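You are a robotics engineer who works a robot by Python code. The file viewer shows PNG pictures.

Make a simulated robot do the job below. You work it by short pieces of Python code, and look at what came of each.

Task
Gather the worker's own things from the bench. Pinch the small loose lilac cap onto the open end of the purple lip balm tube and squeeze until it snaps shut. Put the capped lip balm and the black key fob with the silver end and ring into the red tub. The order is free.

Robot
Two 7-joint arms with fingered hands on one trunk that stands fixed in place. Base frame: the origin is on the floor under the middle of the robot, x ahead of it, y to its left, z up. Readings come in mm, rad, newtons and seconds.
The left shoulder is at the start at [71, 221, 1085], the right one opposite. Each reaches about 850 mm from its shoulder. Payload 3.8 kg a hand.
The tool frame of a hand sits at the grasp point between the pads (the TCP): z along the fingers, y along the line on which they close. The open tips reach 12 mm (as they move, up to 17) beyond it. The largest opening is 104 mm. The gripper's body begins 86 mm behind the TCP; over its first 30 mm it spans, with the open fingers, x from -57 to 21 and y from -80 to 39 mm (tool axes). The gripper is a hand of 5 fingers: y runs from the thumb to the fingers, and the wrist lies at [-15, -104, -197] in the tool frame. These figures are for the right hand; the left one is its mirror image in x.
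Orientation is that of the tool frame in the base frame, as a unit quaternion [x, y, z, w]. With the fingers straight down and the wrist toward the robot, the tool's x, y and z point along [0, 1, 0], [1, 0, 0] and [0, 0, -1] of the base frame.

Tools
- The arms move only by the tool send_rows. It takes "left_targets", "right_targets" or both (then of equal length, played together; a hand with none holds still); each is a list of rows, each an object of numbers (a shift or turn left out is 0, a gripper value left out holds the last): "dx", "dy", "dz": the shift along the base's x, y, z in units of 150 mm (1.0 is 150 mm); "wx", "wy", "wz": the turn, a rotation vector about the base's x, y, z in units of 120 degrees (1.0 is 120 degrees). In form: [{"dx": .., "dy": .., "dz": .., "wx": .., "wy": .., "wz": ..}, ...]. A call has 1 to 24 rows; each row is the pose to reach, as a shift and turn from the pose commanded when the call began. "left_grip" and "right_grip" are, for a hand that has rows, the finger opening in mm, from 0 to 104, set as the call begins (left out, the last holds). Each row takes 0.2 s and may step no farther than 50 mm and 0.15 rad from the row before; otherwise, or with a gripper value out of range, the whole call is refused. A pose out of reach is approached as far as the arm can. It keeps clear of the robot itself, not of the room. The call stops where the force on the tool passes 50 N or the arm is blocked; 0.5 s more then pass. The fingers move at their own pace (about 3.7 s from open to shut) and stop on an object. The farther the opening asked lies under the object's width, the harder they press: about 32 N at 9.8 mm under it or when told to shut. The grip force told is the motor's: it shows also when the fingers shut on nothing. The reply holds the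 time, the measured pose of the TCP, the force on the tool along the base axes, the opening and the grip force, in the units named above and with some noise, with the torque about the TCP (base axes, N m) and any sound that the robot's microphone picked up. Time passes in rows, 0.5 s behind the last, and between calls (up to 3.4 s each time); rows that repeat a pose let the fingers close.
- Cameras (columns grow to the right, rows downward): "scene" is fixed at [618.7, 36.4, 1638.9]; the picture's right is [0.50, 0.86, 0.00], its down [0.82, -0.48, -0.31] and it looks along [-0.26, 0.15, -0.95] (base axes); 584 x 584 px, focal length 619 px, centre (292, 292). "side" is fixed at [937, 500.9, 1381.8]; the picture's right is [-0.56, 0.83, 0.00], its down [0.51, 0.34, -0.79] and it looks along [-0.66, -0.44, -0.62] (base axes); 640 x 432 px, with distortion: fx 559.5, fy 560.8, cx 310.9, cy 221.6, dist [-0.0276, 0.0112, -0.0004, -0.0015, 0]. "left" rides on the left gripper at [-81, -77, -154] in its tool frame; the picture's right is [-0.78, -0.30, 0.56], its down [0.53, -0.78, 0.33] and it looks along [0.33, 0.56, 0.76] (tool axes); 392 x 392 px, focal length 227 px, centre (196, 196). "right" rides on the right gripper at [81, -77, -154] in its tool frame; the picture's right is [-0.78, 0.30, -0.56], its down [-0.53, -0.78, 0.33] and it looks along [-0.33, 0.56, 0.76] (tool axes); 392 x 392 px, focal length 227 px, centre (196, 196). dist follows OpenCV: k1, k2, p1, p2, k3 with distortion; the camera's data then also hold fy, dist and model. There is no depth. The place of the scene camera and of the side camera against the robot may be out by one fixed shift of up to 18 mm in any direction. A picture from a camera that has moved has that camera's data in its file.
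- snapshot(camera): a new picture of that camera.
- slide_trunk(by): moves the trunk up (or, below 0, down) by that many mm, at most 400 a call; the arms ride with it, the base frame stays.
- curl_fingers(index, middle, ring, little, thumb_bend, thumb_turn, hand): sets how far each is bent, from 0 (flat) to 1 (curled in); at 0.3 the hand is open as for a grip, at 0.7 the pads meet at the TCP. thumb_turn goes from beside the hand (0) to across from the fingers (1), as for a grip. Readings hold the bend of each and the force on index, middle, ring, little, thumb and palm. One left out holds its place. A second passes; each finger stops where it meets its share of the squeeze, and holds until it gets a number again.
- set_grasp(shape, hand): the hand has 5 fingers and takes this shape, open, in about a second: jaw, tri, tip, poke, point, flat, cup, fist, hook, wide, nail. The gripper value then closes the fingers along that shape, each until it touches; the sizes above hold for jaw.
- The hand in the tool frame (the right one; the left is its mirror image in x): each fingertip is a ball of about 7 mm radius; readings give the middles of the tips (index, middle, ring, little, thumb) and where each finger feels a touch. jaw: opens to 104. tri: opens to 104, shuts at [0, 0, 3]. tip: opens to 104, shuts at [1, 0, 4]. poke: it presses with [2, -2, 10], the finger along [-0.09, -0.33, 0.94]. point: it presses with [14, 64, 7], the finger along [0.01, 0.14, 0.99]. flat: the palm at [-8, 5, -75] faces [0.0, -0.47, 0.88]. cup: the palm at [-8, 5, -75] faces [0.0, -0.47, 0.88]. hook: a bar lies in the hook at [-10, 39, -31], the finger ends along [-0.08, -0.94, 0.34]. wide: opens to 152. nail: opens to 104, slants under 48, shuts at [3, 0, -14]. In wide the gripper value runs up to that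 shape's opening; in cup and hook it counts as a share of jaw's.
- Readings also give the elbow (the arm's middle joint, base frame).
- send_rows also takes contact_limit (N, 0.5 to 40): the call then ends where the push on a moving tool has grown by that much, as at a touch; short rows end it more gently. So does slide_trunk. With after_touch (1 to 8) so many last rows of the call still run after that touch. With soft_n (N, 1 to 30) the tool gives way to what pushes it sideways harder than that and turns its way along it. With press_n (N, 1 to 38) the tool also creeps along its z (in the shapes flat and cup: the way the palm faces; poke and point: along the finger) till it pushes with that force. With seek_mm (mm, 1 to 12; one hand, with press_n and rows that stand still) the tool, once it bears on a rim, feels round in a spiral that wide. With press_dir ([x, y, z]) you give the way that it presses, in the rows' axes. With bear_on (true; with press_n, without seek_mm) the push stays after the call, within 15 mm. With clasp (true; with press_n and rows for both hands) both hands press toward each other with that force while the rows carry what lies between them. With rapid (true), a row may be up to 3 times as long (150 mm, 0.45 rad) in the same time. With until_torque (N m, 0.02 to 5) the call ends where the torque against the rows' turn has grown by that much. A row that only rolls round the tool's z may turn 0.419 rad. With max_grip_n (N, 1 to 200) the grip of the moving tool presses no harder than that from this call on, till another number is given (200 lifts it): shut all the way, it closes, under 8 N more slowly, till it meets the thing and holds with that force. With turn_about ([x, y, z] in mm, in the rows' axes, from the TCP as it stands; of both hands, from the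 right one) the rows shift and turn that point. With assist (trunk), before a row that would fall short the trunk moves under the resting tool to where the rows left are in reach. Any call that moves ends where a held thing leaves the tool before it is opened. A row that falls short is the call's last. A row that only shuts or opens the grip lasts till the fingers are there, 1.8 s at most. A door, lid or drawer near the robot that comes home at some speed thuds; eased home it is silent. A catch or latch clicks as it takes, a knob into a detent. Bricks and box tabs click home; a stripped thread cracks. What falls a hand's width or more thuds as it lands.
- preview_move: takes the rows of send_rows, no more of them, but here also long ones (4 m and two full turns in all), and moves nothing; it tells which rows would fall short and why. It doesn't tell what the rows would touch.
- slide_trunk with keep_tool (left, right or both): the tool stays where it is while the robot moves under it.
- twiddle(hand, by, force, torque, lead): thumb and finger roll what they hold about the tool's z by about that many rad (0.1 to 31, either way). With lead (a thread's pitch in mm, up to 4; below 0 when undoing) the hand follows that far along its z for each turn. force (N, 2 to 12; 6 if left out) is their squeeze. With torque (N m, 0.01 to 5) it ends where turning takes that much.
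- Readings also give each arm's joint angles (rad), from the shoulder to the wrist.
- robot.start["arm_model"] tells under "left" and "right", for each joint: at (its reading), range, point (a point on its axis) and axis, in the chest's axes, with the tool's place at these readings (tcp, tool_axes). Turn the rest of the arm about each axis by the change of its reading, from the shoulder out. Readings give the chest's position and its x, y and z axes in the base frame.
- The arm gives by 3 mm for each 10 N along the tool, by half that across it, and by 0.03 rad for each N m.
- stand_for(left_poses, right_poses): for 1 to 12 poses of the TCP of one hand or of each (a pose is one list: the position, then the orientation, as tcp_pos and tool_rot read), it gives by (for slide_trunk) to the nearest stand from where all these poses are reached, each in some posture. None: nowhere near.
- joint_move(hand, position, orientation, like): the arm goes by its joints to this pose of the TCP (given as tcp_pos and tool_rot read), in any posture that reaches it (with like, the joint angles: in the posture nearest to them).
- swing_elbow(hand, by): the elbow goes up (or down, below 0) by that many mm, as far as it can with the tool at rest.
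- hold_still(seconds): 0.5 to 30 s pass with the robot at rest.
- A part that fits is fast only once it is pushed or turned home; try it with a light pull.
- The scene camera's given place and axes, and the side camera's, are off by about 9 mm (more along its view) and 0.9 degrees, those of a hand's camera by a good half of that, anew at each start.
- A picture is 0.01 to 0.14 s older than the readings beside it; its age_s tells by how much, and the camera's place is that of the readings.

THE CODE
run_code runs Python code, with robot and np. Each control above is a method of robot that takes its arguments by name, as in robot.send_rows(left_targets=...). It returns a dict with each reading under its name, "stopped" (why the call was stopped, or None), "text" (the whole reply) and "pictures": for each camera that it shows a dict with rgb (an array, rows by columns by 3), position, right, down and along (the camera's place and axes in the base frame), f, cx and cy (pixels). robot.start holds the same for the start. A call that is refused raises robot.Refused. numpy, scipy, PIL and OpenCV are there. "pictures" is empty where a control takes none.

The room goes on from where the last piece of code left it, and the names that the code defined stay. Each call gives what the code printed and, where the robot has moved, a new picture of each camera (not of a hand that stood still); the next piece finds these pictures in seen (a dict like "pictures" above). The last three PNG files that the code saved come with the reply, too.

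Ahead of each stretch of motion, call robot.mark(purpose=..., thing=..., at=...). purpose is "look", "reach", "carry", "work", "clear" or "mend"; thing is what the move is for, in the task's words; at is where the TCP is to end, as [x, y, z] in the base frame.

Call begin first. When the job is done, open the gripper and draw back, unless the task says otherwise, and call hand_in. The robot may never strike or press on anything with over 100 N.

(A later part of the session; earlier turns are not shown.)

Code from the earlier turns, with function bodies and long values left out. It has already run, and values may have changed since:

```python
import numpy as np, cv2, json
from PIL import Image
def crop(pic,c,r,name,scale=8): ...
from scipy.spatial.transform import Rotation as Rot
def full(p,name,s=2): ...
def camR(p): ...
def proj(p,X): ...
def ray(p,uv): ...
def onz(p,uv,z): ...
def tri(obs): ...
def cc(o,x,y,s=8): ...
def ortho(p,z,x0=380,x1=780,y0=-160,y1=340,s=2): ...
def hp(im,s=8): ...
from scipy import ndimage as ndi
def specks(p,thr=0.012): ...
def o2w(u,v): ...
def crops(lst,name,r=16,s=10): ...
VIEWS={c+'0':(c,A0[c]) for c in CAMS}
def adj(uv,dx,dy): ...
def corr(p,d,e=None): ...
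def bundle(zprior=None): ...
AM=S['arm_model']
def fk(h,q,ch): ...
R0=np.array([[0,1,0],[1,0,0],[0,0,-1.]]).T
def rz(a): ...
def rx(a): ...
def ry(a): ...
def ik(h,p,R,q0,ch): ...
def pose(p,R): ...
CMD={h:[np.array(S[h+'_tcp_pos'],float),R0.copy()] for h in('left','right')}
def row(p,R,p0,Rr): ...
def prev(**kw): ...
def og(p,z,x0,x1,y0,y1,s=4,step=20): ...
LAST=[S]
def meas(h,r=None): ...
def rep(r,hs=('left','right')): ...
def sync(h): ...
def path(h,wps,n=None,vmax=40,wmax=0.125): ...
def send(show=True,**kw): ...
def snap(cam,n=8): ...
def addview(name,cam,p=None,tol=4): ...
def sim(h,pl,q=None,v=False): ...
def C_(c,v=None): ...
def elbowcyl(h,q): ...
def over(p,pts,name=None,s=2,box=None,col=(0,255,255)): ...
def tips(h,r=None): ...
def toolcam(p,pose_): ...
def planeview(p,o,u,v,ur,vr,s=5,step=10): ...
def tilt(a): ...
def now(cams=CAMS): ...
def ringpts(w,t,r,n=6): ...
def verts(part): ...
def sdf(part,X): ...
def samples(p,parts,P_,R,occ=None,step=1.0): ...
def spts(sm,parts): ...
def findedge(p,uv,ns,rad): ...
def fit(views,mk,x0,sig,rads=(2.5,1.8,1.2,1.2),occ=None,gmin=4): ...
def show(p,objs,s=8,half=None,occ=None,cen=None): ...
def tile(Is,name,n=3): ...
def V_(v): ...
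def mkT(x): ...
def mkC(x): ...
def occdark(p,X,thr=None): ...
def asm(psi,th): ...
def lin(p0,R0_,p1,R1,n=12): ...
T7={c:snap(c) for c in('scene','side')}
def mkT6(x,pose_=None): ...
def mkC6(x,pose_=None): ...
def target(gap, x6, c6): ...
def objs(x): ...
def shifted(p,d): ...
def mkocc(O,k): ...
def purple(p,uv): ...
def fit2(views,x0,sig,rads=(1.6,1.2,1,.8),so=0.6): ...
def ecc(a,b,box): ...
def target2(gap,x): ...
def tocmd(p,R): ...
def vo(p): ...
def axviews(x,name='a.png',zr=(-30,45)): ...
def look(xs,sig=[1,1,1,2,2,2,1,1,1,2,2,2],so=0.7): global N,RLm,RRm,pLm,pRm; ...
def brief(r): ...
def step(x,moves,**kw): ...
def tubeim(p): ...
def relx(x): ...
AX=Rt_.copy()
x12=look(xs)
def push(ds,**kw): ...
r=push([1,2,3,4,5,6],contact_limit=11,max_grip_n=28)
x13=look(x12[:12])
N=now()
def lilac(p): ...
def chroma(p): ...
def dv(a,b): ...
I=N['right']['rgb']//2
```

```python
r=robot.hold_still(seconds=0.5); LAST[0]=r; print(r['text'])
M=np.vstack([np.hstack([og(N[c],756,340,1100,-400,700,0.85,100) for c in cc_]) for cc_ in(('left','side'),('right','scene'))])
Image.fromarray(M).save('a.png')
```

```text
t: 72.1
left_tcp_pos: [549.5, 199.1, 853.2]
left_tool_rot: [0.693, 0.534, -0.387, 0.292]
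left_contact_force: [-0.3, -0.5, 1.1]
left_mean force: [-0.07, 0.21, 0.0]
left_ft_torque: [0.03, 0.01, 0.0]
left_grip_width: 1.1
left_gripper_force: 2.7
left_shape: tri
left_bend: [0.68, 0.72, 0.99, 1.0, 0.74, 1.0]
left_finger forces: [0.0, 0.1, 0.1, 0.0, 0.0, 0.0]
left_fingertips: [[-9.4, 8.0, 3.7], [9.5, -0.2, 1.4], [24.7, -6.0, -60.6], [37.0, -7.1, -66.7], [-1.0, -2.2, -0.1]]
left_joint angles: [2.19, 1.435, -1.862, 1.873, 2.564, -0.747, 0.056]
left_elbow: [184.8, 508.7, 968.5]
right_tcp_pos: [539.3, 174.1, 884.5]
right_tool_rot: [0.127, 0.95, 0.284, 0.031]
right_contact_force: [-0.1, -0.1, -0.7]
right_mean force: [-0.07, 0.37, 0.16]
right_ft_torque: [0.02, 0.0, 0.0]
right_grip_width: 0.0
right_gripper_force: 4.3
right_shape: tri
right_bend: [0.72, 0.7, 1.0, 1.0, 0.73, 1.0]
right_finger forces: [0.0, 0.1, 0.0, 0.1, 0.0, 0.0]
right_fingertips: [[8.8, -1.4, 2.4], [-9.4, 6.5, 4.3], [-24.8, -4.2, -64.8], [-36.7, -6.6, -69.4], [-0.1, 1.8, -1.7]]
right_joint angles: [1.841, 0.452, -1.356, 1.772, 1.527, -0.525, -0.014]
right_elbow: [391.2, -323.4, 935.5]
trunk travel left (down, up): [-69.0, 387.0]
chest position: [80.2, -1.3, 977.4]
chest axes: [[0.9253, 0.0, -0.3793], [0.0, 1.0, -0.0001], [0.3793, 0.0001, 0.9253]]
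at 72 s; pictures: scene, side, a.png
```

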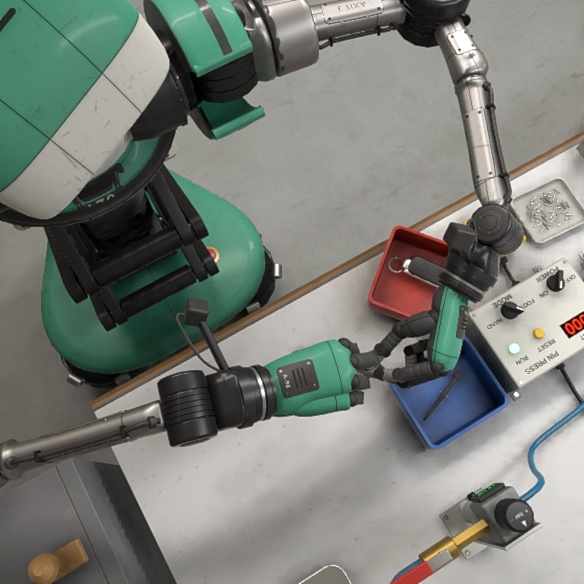

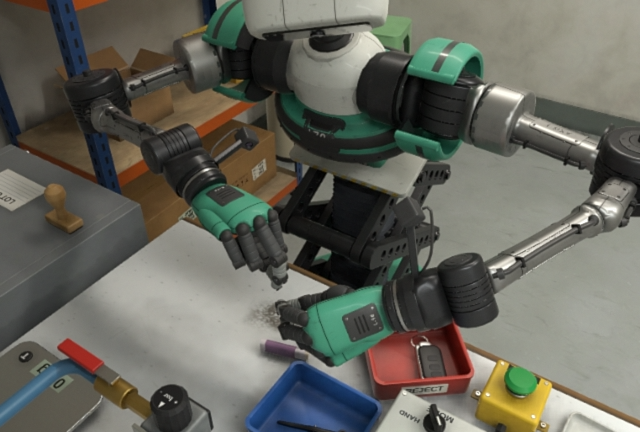

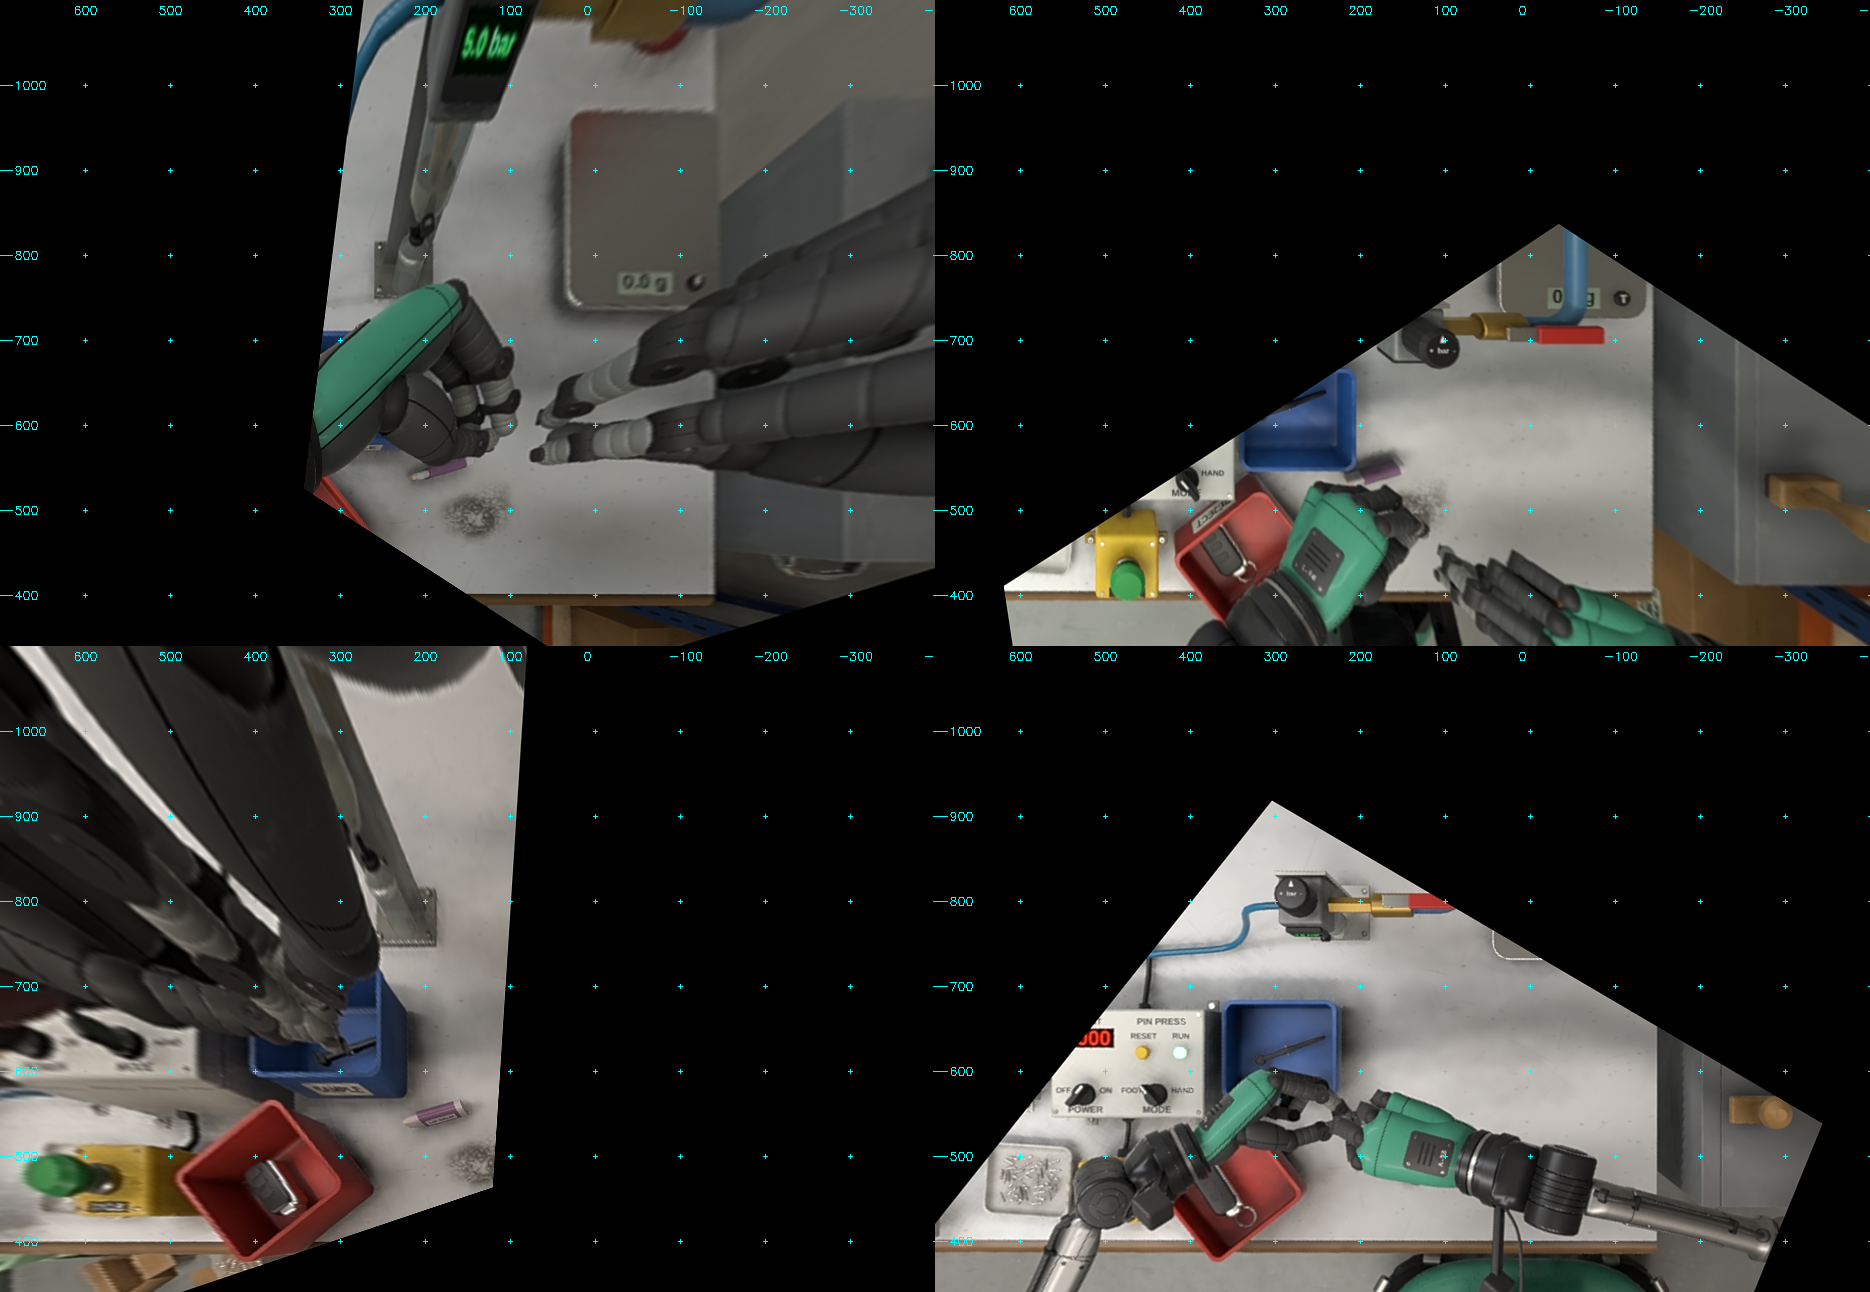

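```python
sync('left');sync('right')
tl=(np.array([480,235,950.]),rz(5)@rx(-8)@R0); tr=(np.array([490,20,950.]),rz(45)@rx(8)@R0)
robot.mark(purpose='mend',thing='lilac cap',at=tl[0].tolist())
pl=path('left',[([540,222,872],rz(-12)@rx(-52)@R0),tl],n=12); pr=path('right',[tr],n=12)
print(prev(left=pl,right=pr))
```

```text
every row is in reach
left fingertips at the last pose, as now bent (base frame): [[488.0, 227.0, 948.0], [479.0, 245.0, 948.0], [471.0, 268.0, 1008.0], [468.0, 281.0, 1012.0], [478.0, 233.0, 951.0]]
right fingertips at the last pose, as now bent (base frame): [[481.0, 25.0, 950.0], [500.0, 19.0, 945.0], [510.0, -7.0, 1010.0], [518.0, -17.0, 1013.0], [492.0, 21.0, 952.0]]
at 72 s; pictures: scene, side
```

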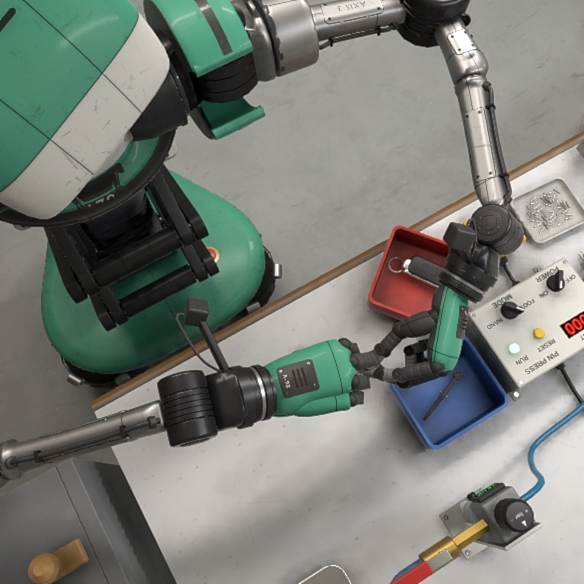

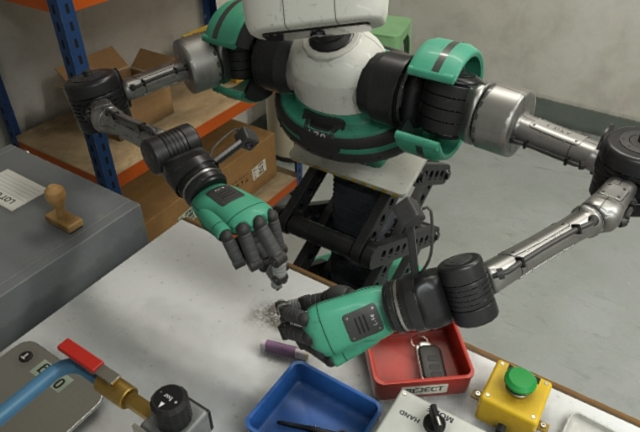

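```python
r=send(left=pl,right=pr,left_grip=34,right_grip=34,show=False); brief(r)
N=now()
for c in N: print(c,lilac(N[c]))
full(N['scene'],'a.png',2); full(N['right'],'b.png',3); full(N['left'],'c.png',3)
```

```text
left err [-0.5  0.5  1.1] [-0.12   0.016 -0.044]
right err [1.3 0.5 0.3] [ 0.178 -0.017  0.342]
left [479.5, 235.5, 951.1] F [-0.5, 0.4, 0.5] None grip 0.0 [0.0, 0.0, 0.1, 0.0, 0.1, 0.0] None
right [491.3, 20.5, 950.3] F [0.2, -1.2, 0.5] None grip 0.0 [0.0, 0.1, 0.0, 0.0, 0.1, 0.0] None
75.1 None {}
scene [(272, [352.0, 383.0])]
side [(369, [280.0, 348.0])]
left [(237, [268.0, 213.0])]
right [(186, [138.0, 168.0])]
at 75 s; pictures: scene, right, left, side, a.png, b.png, c.png
```

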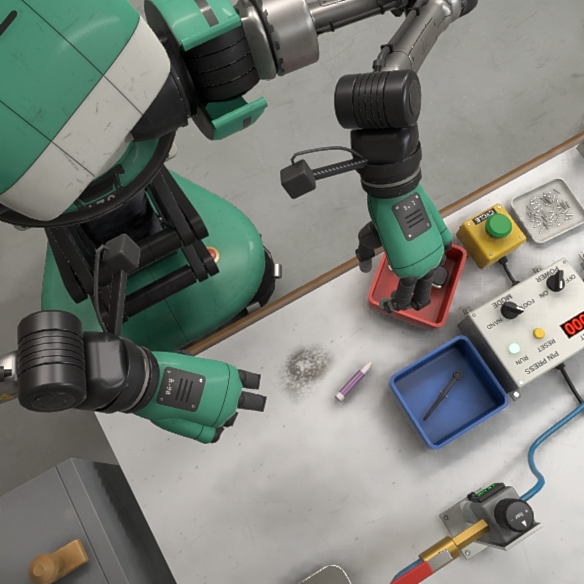

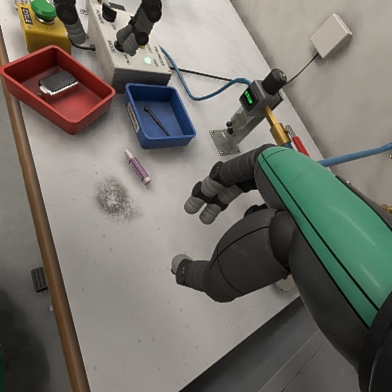

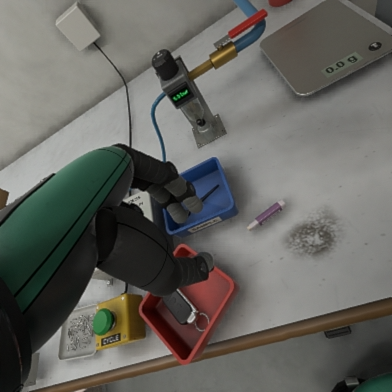

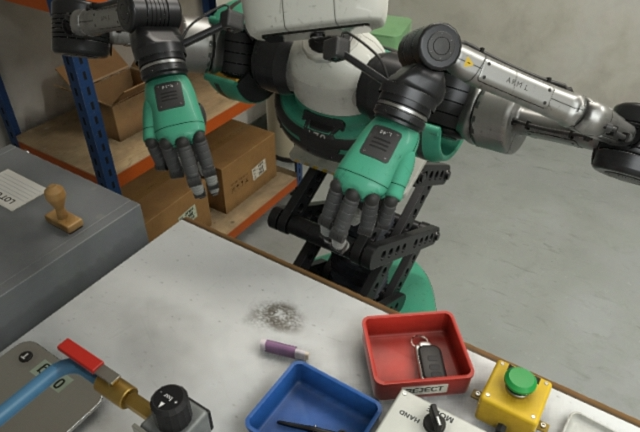

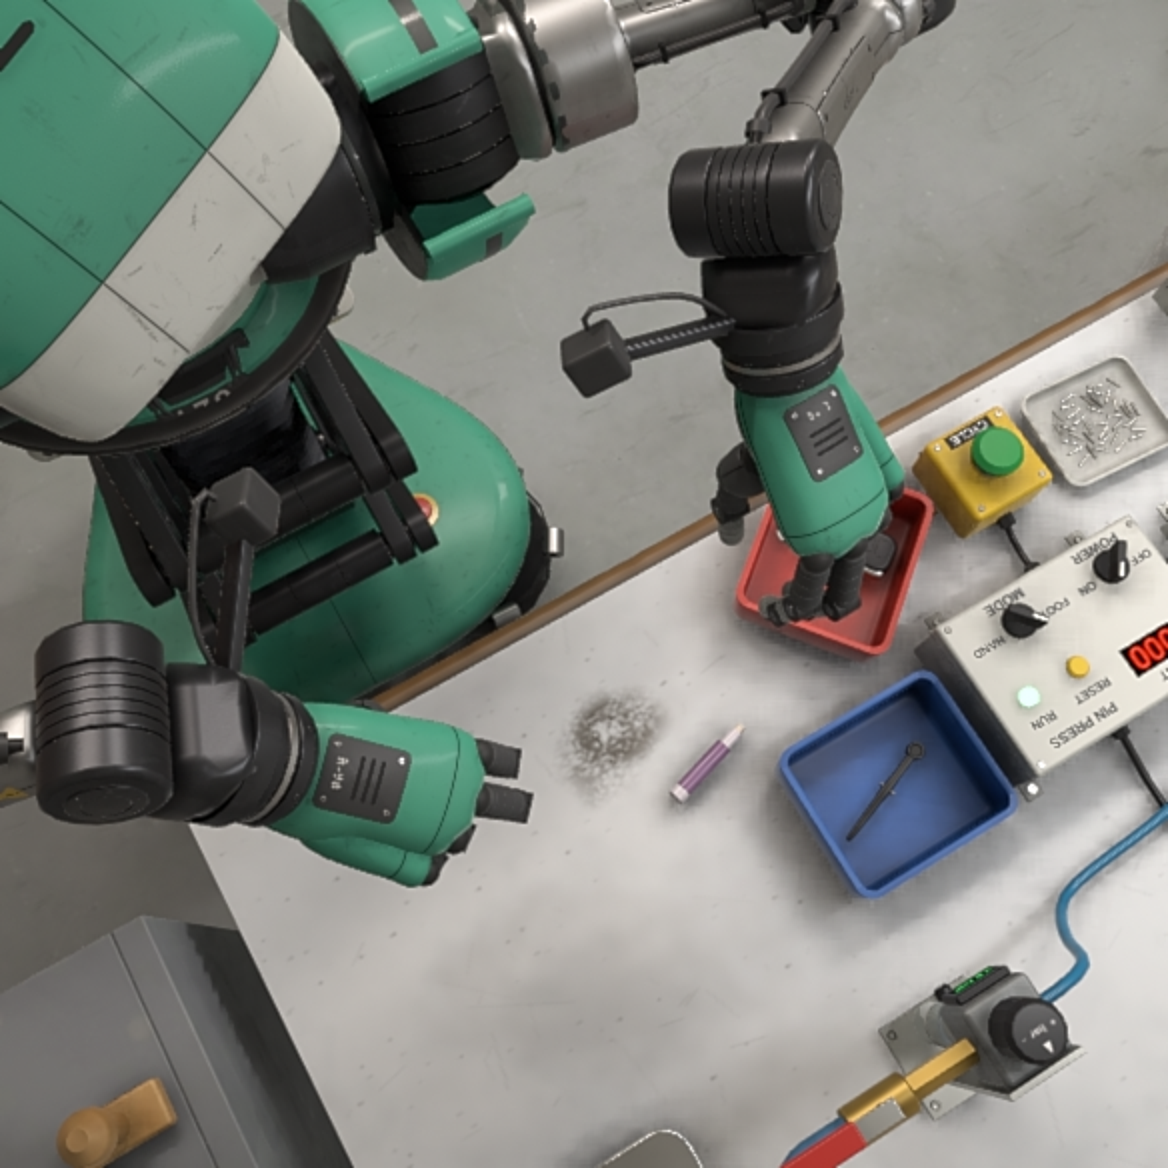

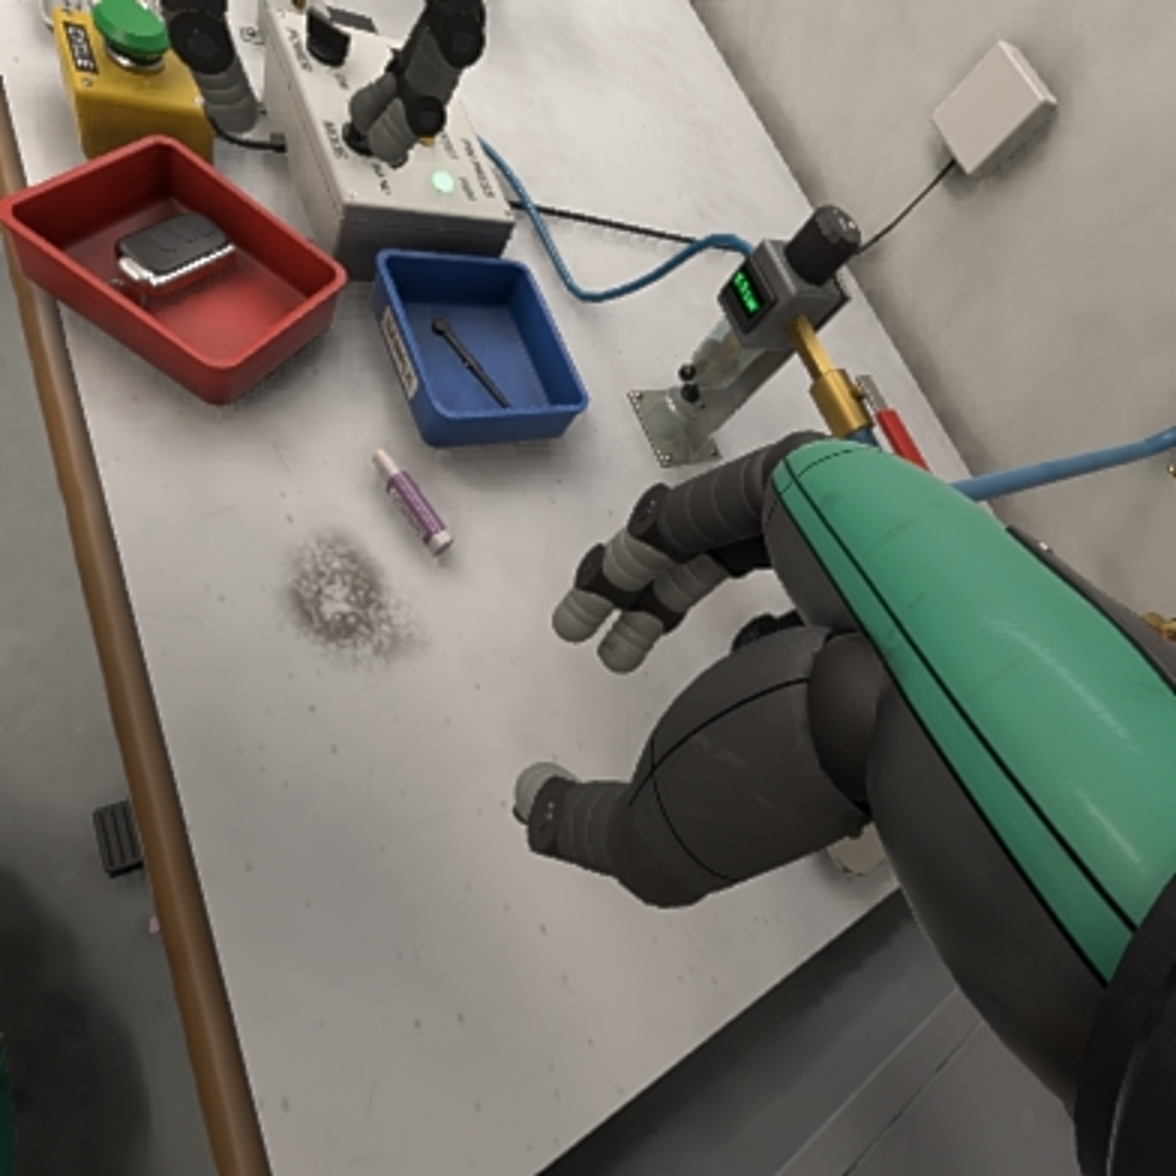

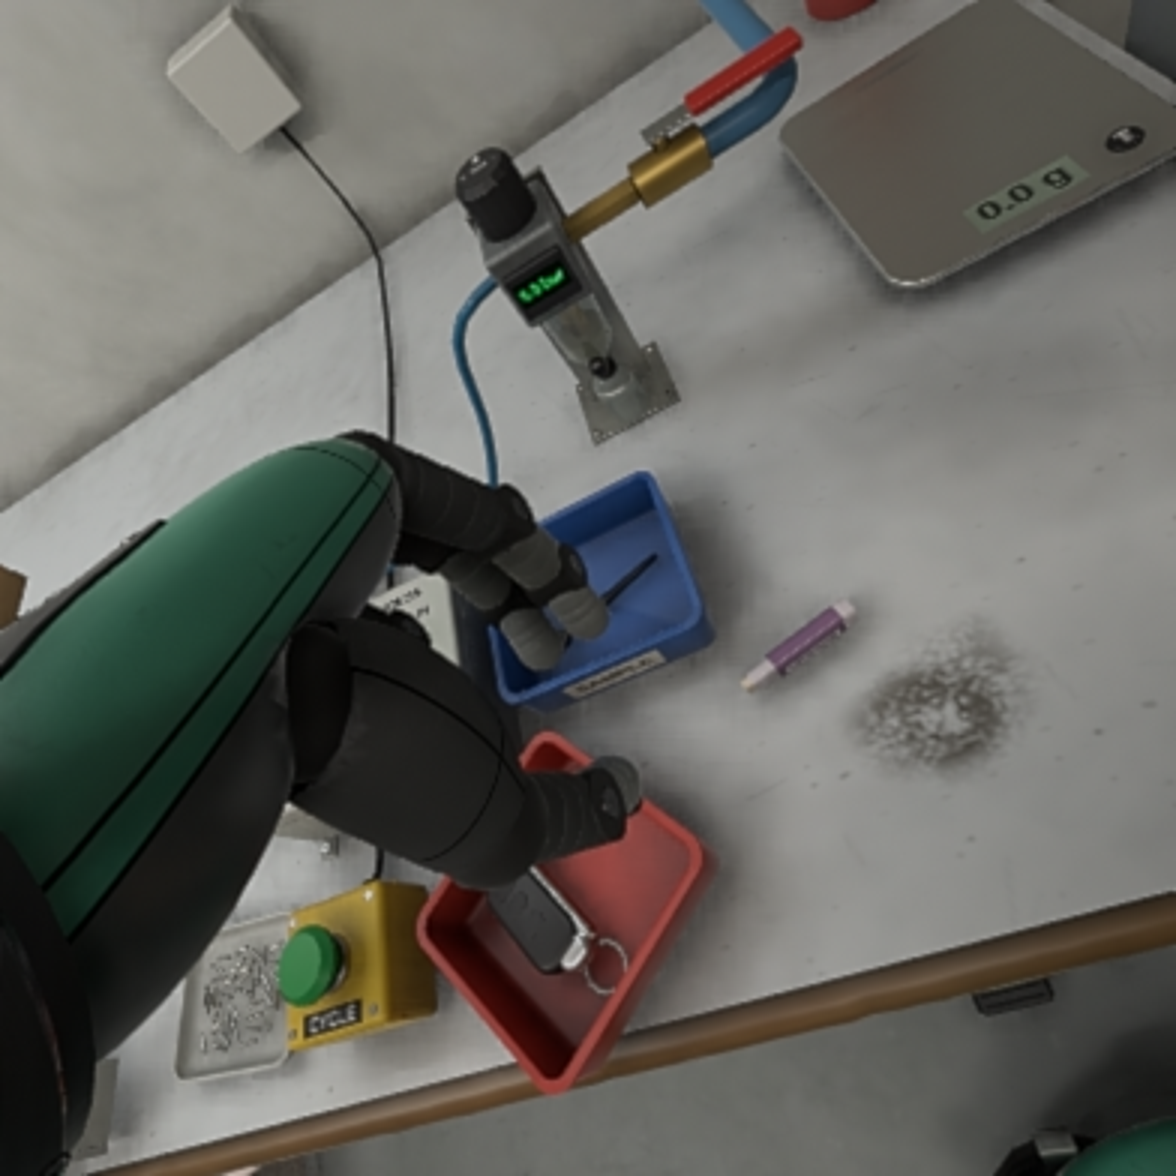

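```python
p=N['right']; over(p,[],'a.png',12,(20,260,100,340))
uv=np.array([51.5,308.3]); print(p['position'],ray(p,uv))
for z in(0,6,100,300,700): print(onz(p,uv,z))
X=onz(p,uv,6)
for v in('left0','right0','left1','right1','left5','scene0'): print(v,proj(V_(v),X))
tile([over(V_(v),[X],None,8,tuple(np.r_[proj(V_(v),X)[0].astype(int)-35,proj(V_(v),X)[0].astype(int)+35])) for v in('left0','left1','left5')],'b.png')
m=AM['left']; pts=np.array(m['point']); print([np.linalg.norm(pts[i]-pts[j]).round() for i,j in((1,3),(3,5))],np.linalg.norm(np.array(m['tcp'])-pts[5]))
ch=(LAST[0]['chest position'],LAST[0]['chest axes'])
for e in(0.035,0.1,0.2,0.3,0.4,0.5):
    q=np.array(m['at']);q[3]=e;J=fk('left',q,ch)[2];print(e,np.linalg.norm(J[5]-J[1]))
```

```text
[ 396.695    5.781 1110.579] [-0.045  0.025 -0.999]
[347.108  33.624   0.   ]
[347.376  33.474   6.   ]
[351.573  31.117 100.   ]
[360.503  26.103 300.   ]
[378.363  16.074 700.   ]
left0 [[407.335 275.608]]
right0 [[ 15.458 287.531]]
left1 [[412.41  272.697]]
right1 [[ 14.43  288.237]]
left5 [[358.379 170.44 ]]
scene0 [[232.86  393.106]]
[np.float64(293.0), np.float64(329.0)] 223.72930071852457
0.035 620.9427560495712
0.1 622.1852622632258
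0.2 622.8178282309892
0.3 621.8990042634404
0.4 619.4311065864628
0.5 615.4203599944914
at 75 s; pictures: a.png, b.png
```

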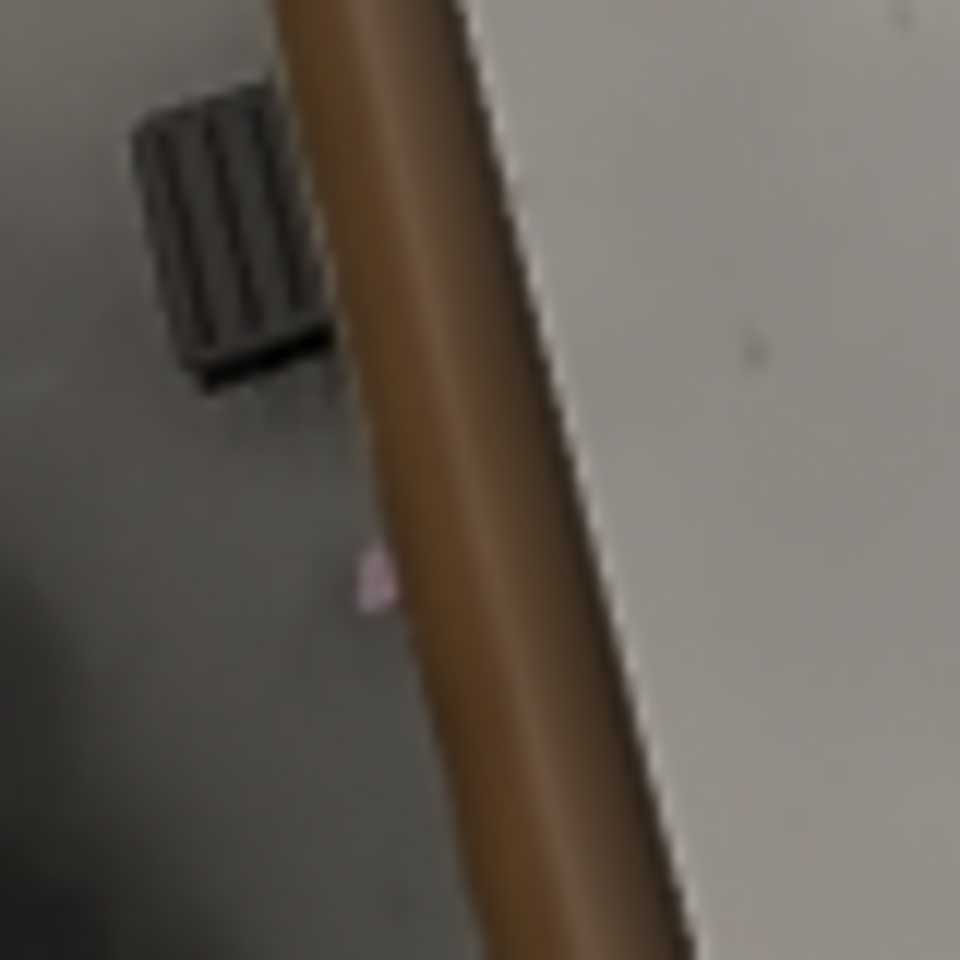

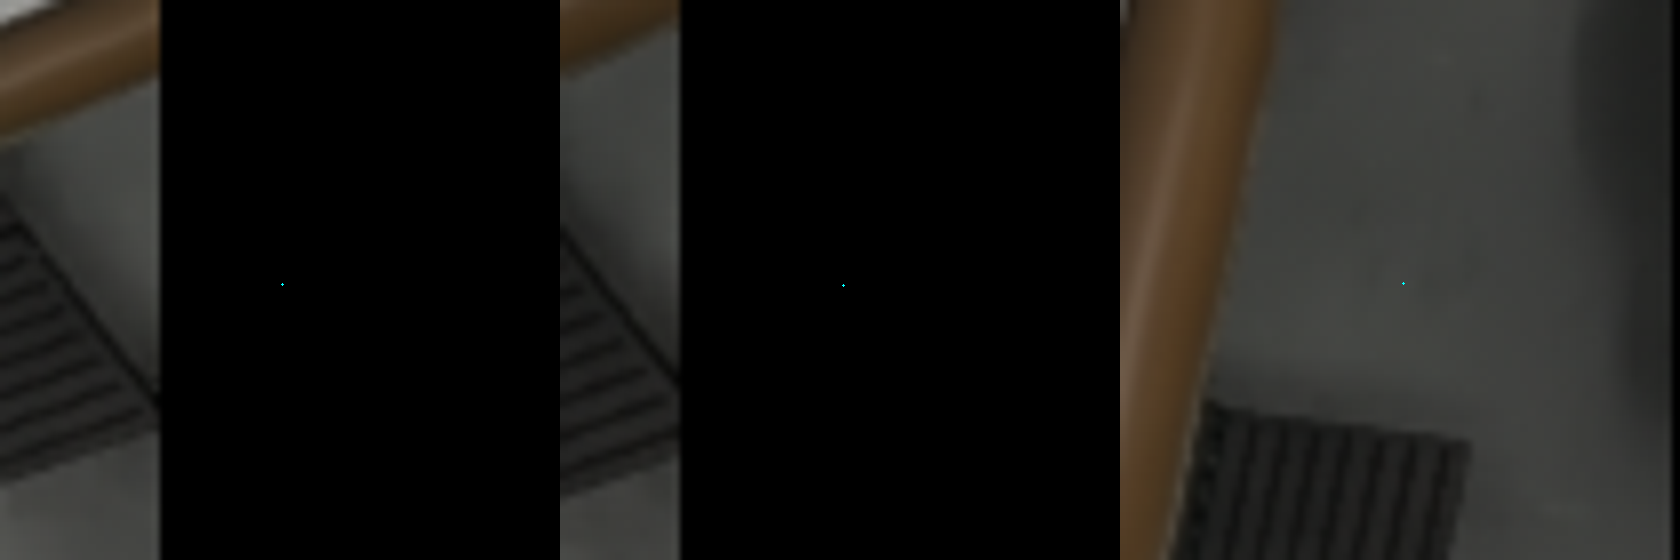

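```python
def align(h,d,yaw):
    # tool orientation whose wrist->TCP line points along d, turned by yaw about it
    w=np.array([-15. if h=='left' else 15.,104,197]); w/=np.linalg.norm(w); a=R0@w; d=np.array(d,float)/np.linalg.norm(d)
    v=np.cross(a,d); Rm=Rot.from_rotvec(v/np.linalg.norm(v)*np.arccos(a@d)).as_matrix()
    return Rot.from_rotvec(d*np.radians(yaw)).as_matrix()@Rm@R0
sh=np.array([148,221,873.])
for xy in[(350,34),(330,200),(150,420),(300,330)]:
    for z in(12,40,60,80,100,130,170,220):
        p=np.array([*xy,z]); res=[robot.stand_for(left_poses=[pose(p,align('left',p-sh,y))]).get('by') for y in(0,90,180,-90)]
        print(xy,z,round(np.linalg.norm(p-sh)),res)
        if any(a is not None for a in res): break
tile([cv2.resize(og(V_(v),z,0,600,-300,450,1,50),(750,600)) for v,z in(('scene0',0),('left0',0),('right0',0),('left5',0))],'a.png',2)
```

```text
(350, 34) 12 904 [None, None, None, None]
(350, 34) 40 877 [None, None, None, None]
(350, 34) 60 858 [None, None, None, None]
(350, 34) 80 839 [None, None, None, None]
(350, 34) 100 821 [None, None, None, None]
(350, 34) 130 792 [None, None, None, None]
(350, 34) 170 755 [None, None, None, None]
(350, 34) 220 709 [0.0, 0.0, None, 0.0]
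(330, 200) 12 880 [None, None, None, None]
(330, 200) 40 853 [None, None, None, None]
(330, 200) 60 833 [None, None, None, None]
(330, 200) 80 814 [None, None, None, None]
(330, 200) 100 794 [None, None, None, None]
(330, 200) 130 765 [None, None, None, None]
(330, 200) 170 726 [None, None, None, None]
(330, 200) 220 678 [0.0, 0.0, 0.0, 0.0]
(150, 420) 12 884 [None, None, None, None]
(150, 420) 40 856 [None, None, None, None]
(150, 420) 60 837 [None, None, None, None]
(150, 420) 80 818 [None, None, None, None]
(150, 420) 100 798 [None, None, None, None]
(150, 420) 130 769 [None, None, None, None]
(150, 420) 170 731 [None, None, None, None]
(150, 420) 220 683 [0.0, 0.0, 0.0, 0.0]
(300, 330) 12 881 [None, None, None, None]
(300, 330) 40 854 [None, None, None, None]
(300, 330) 60 834 [None, None, None, None]
(300, 330) 80 815 [None, None, None, None]
(300, 330) 100 795 [None, None, None, None]
(300, 330) 130 766 [None, None, None, None]
(300, 330) 170 727 [None, None, None, None]
(300, 330) 220 679 [0.0, 0.0, 0.0, 0.0]
at 75 s; pictures: scene, side, a.png
```

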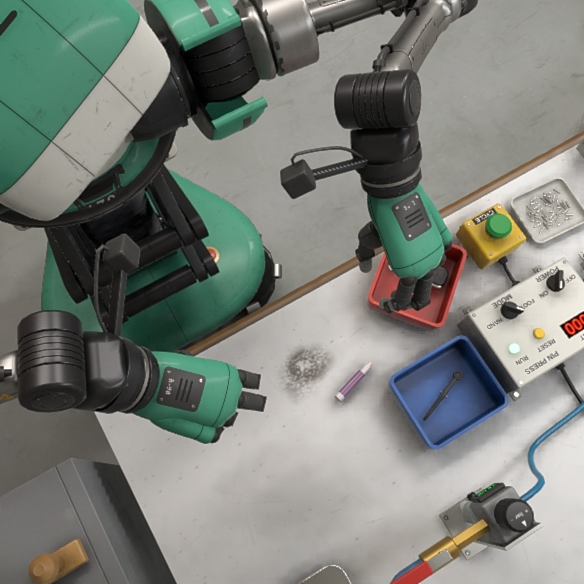

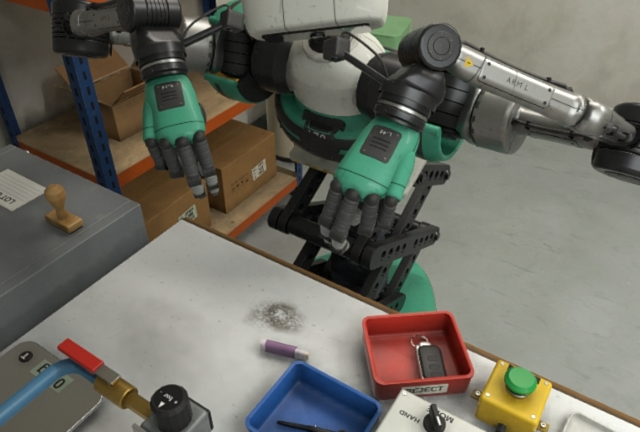

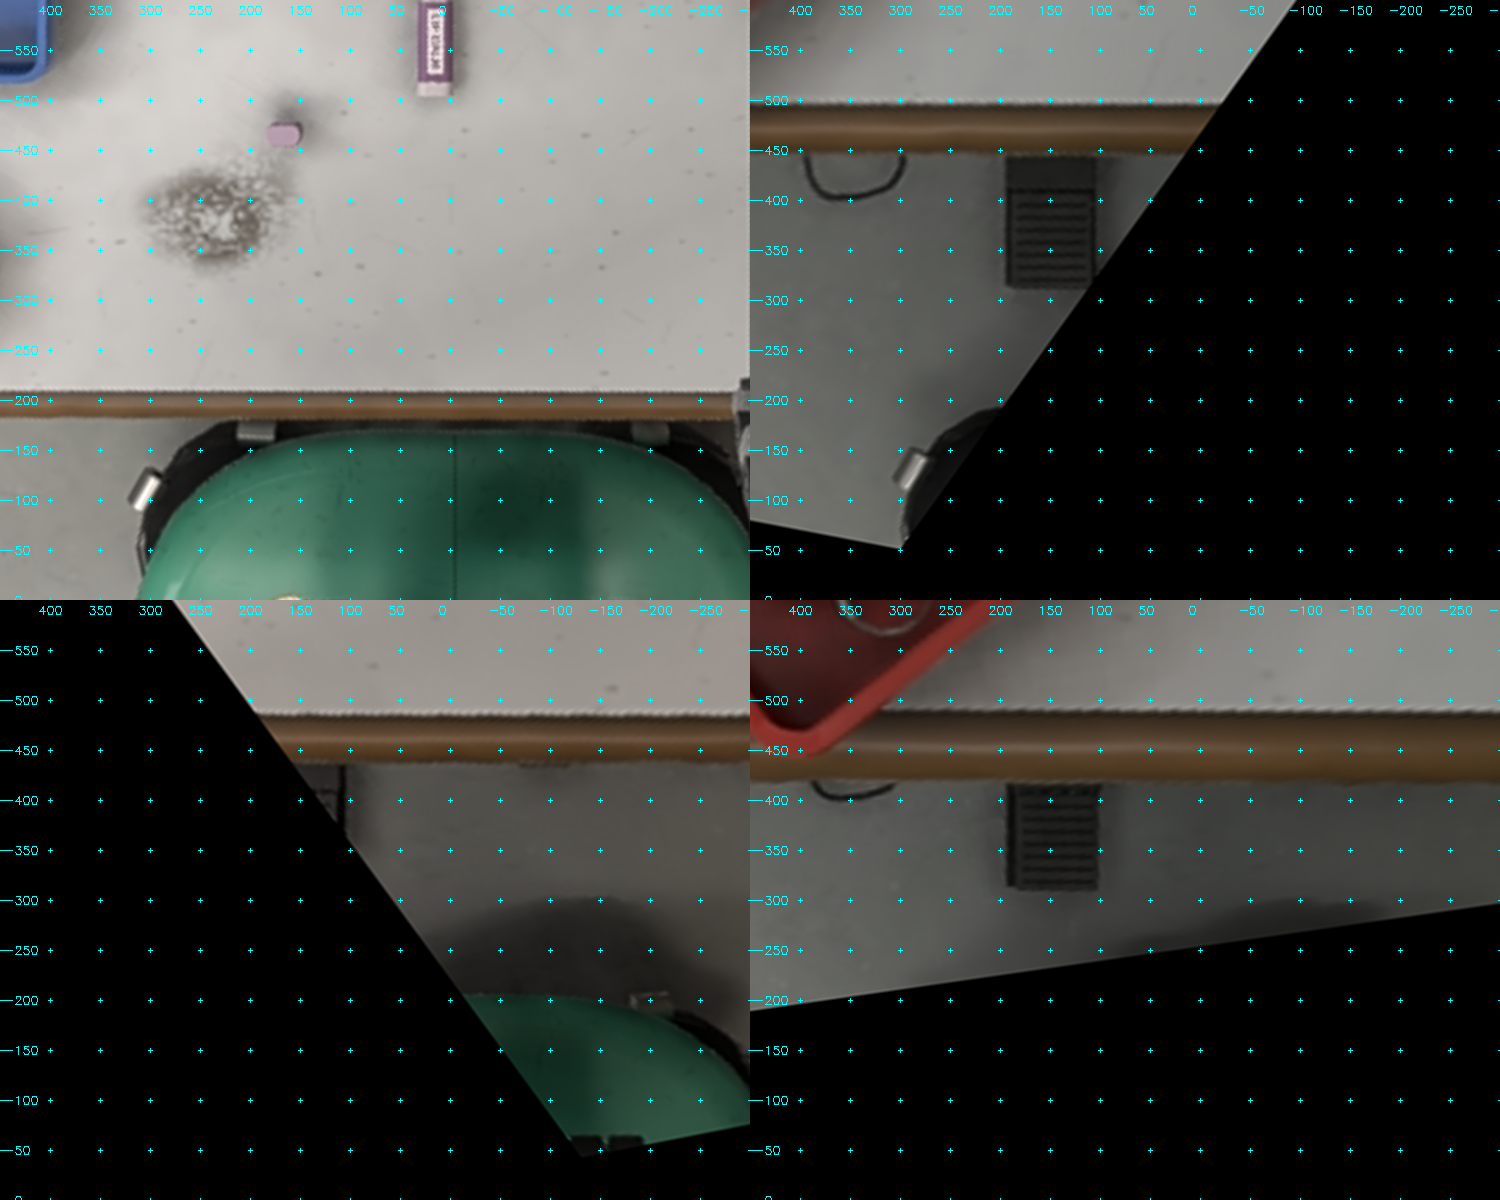

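```python
for z in(12,40,60,80,100,130,160,190):
    p=np.array([350,34,z]); R=align('left',p-sh,0)
    print(z,prev(left=[(p,R)]).split('\n')[0])
```

```text
12 left hand would fall short: row 1 (row 1: joint 4 at its end (1 is at the shoulder); short by 823.0 mm and 0.262 rad; no clear posture reaches the last pose from here; with assist the robot looks for a place from which the rows are in reach)
40 left hand would fall short: row 1 (row 1: joint 4 at its end (1 is at the shoulder); short by 802.0 mm and 0.262 rad; no clear posture reaches the last pose from here; with assist the robot looks for a place from which the rows are in reach)
60 left hand would fall short: row 1 (row 1: joint 4 at its end (1 is at the shoulder); short by 784.0 mm and 0.244 rad; no clear posture reaches the last pose from here; with assist the robot looks for a place from which the rows are in reach)
80 left hand would fall short: row 1 (row 1: joint 4 at its end (1 is at the shoulder); short by 761.0 mm and 0.244 rad; no clear posture reaches the last pose from here; with assist the robot looks for a place from which the rows are in reach)
100 left hand would fall short: row 1 (row 1: joint 4 at its end (1 is at the shoulder); short by 747.0 mm and 0.244 rad; no clear posture reaches the last pose from here; with assist the robot looks for a place from which the rows are in reach)
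130 left hand would fall short: row 1 (row 1: joint 4 at its end (1 is at the shoulder); short by 721.0 mm and 0.244 rad; the last pose is in reach with the trunk moved by -50.0 mm; with assist the robot looks for a place from which the rows are in reach)
160 left hand would fall short: row 1 (row 1: joint 4 at its end (1 is at the shoulder); short by 693.0 mm and 0.227 rad; the last pose is in reach with the trunk moved by -50.0 mm; with assist the robot looks for a place from which the rows are in reach)
190 left hand would fall short: row 1 (row 1: joint 4 at its end (1 is at the shoulder); short by 668.0 mm and 0.227 rad; another posture of the arm reaches the last pose; with assist the robot looks for a place from which the rows are in reach)
at 75 s; pictures: scene, side
```

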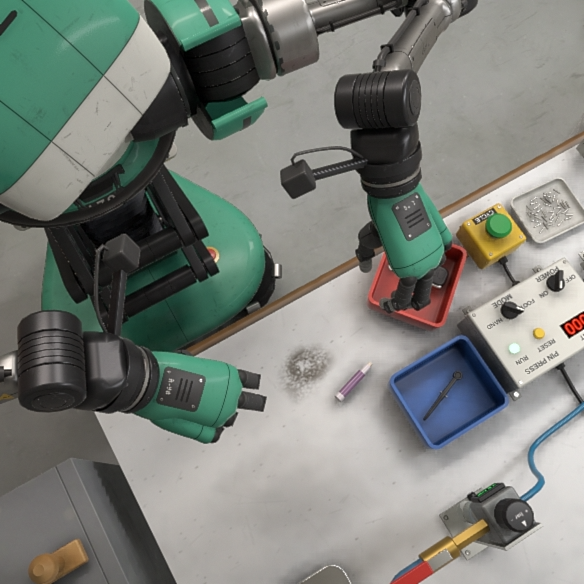

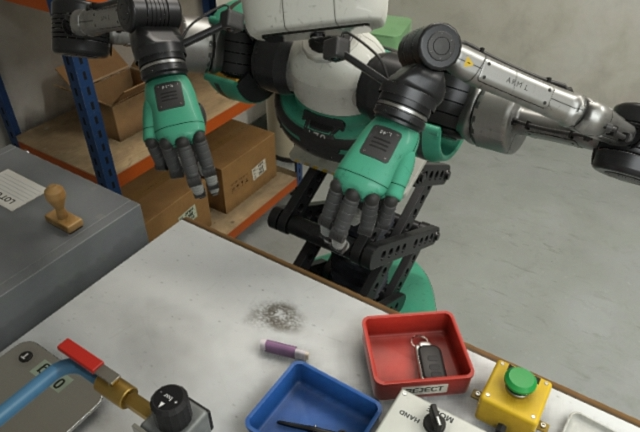

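```python
def lowest(xy,key,yaw=0):
    lo,hi=0,260
    while hi-lo>2:
        z=(lo+hi)/2; p=np.array([*xy,z]); t=prev(left=[(p,align('left',p-np.array([135,221,910]),yaw))]).split('\n')[0]
        ok=('another posture' in t or 'every row' in t) or (key=='trunk' and 'trunk moved' in t)
        lo,hi=(lo,z) if ok else (z,hi)
    return hi
for xy in[(350,34),(300,221),(170,370)]:
    a,b=lowest(xy,'here'),lowest(xy,'trunk'); print(xy,'now',a,'trunk -50',b,'extrapolated to -69',b-(a-b)*19/50)
```

```text
(350, 34) now 170.625 trunk -50 107.65625 extrapolated to -69 83.728125
(300, 221) now 133.046875 trunk -50 61.953125 extrapolated to -69 34.9375
(170, 370) now 127.96875 trunk -50 60.9375 extrapolated to -69 35.465625
at 75 s; pictures: scene, side
```

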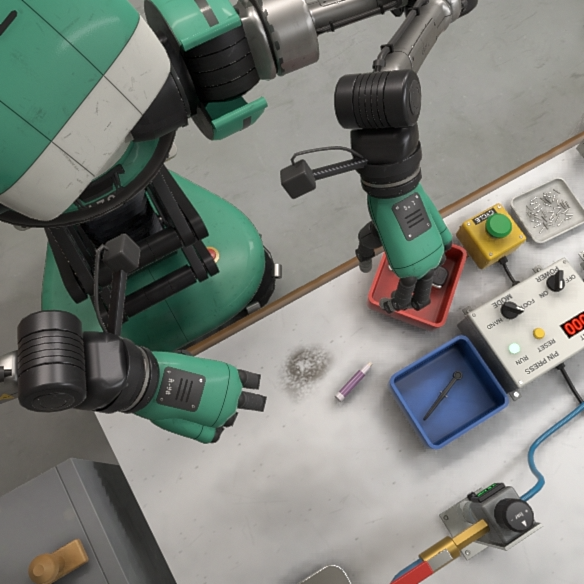

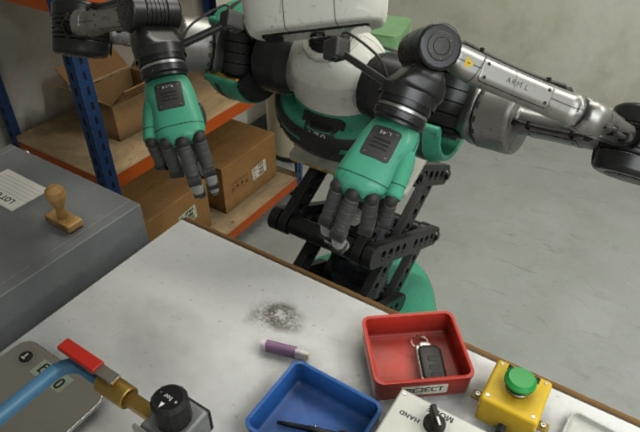

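```python
import datetime; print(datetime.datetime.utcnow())
def lowest(xy,yaw=0,lo=40,hi=140,key='trunk'):
    while hi-lo>1.5:
        z=(lo+hi)/2; p=np.array([*xy,z]); t=prev(left=[(p,align('left',p-np.array([139,220,897]),yaw))]).split('\n')[0]
        ok=('another posture' in t or 'every row' in t) or (key=='trunk' and 'trunk moved' in t)
        lo,hi=(lo,z) if ok else (z,hi)
    return round(hi,1)
for xy in[(350,34),(310,60),(280,90),(270,150),(280,240)]:
    print(xy,'free arm',round(897-np.sqrt(847**2-(xy[0]-139)**2-(xy[1]-220)**2),1),[lowest(xy,y) for y in(0,45,90,135,180,-135,-90,-45)])
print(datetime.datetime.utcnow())
```

```text
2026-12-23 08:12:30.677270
(350, 34) free arm 98.1 [107.2, 108.8, 136.1, 140, 140, 140, 140, 116.6]
(310, 60) free arm 83.0 [140, 140, 140, 140, 140, 140, 140, 140]
(280, 90) free arm 72.0 [140, 140, 140, 140, 140, 140, 140, 140]
(270, 150) free arm 63.1 [140, 140, 140, 140, 140, 140, 140, 140]
(280, 240) free arm 62.1 [58.0, 58.0, 58.0, 140, 140, 58.0, 58.0, 58.0]
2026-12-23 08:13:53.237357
at 75 s; pictures: scene, side
```

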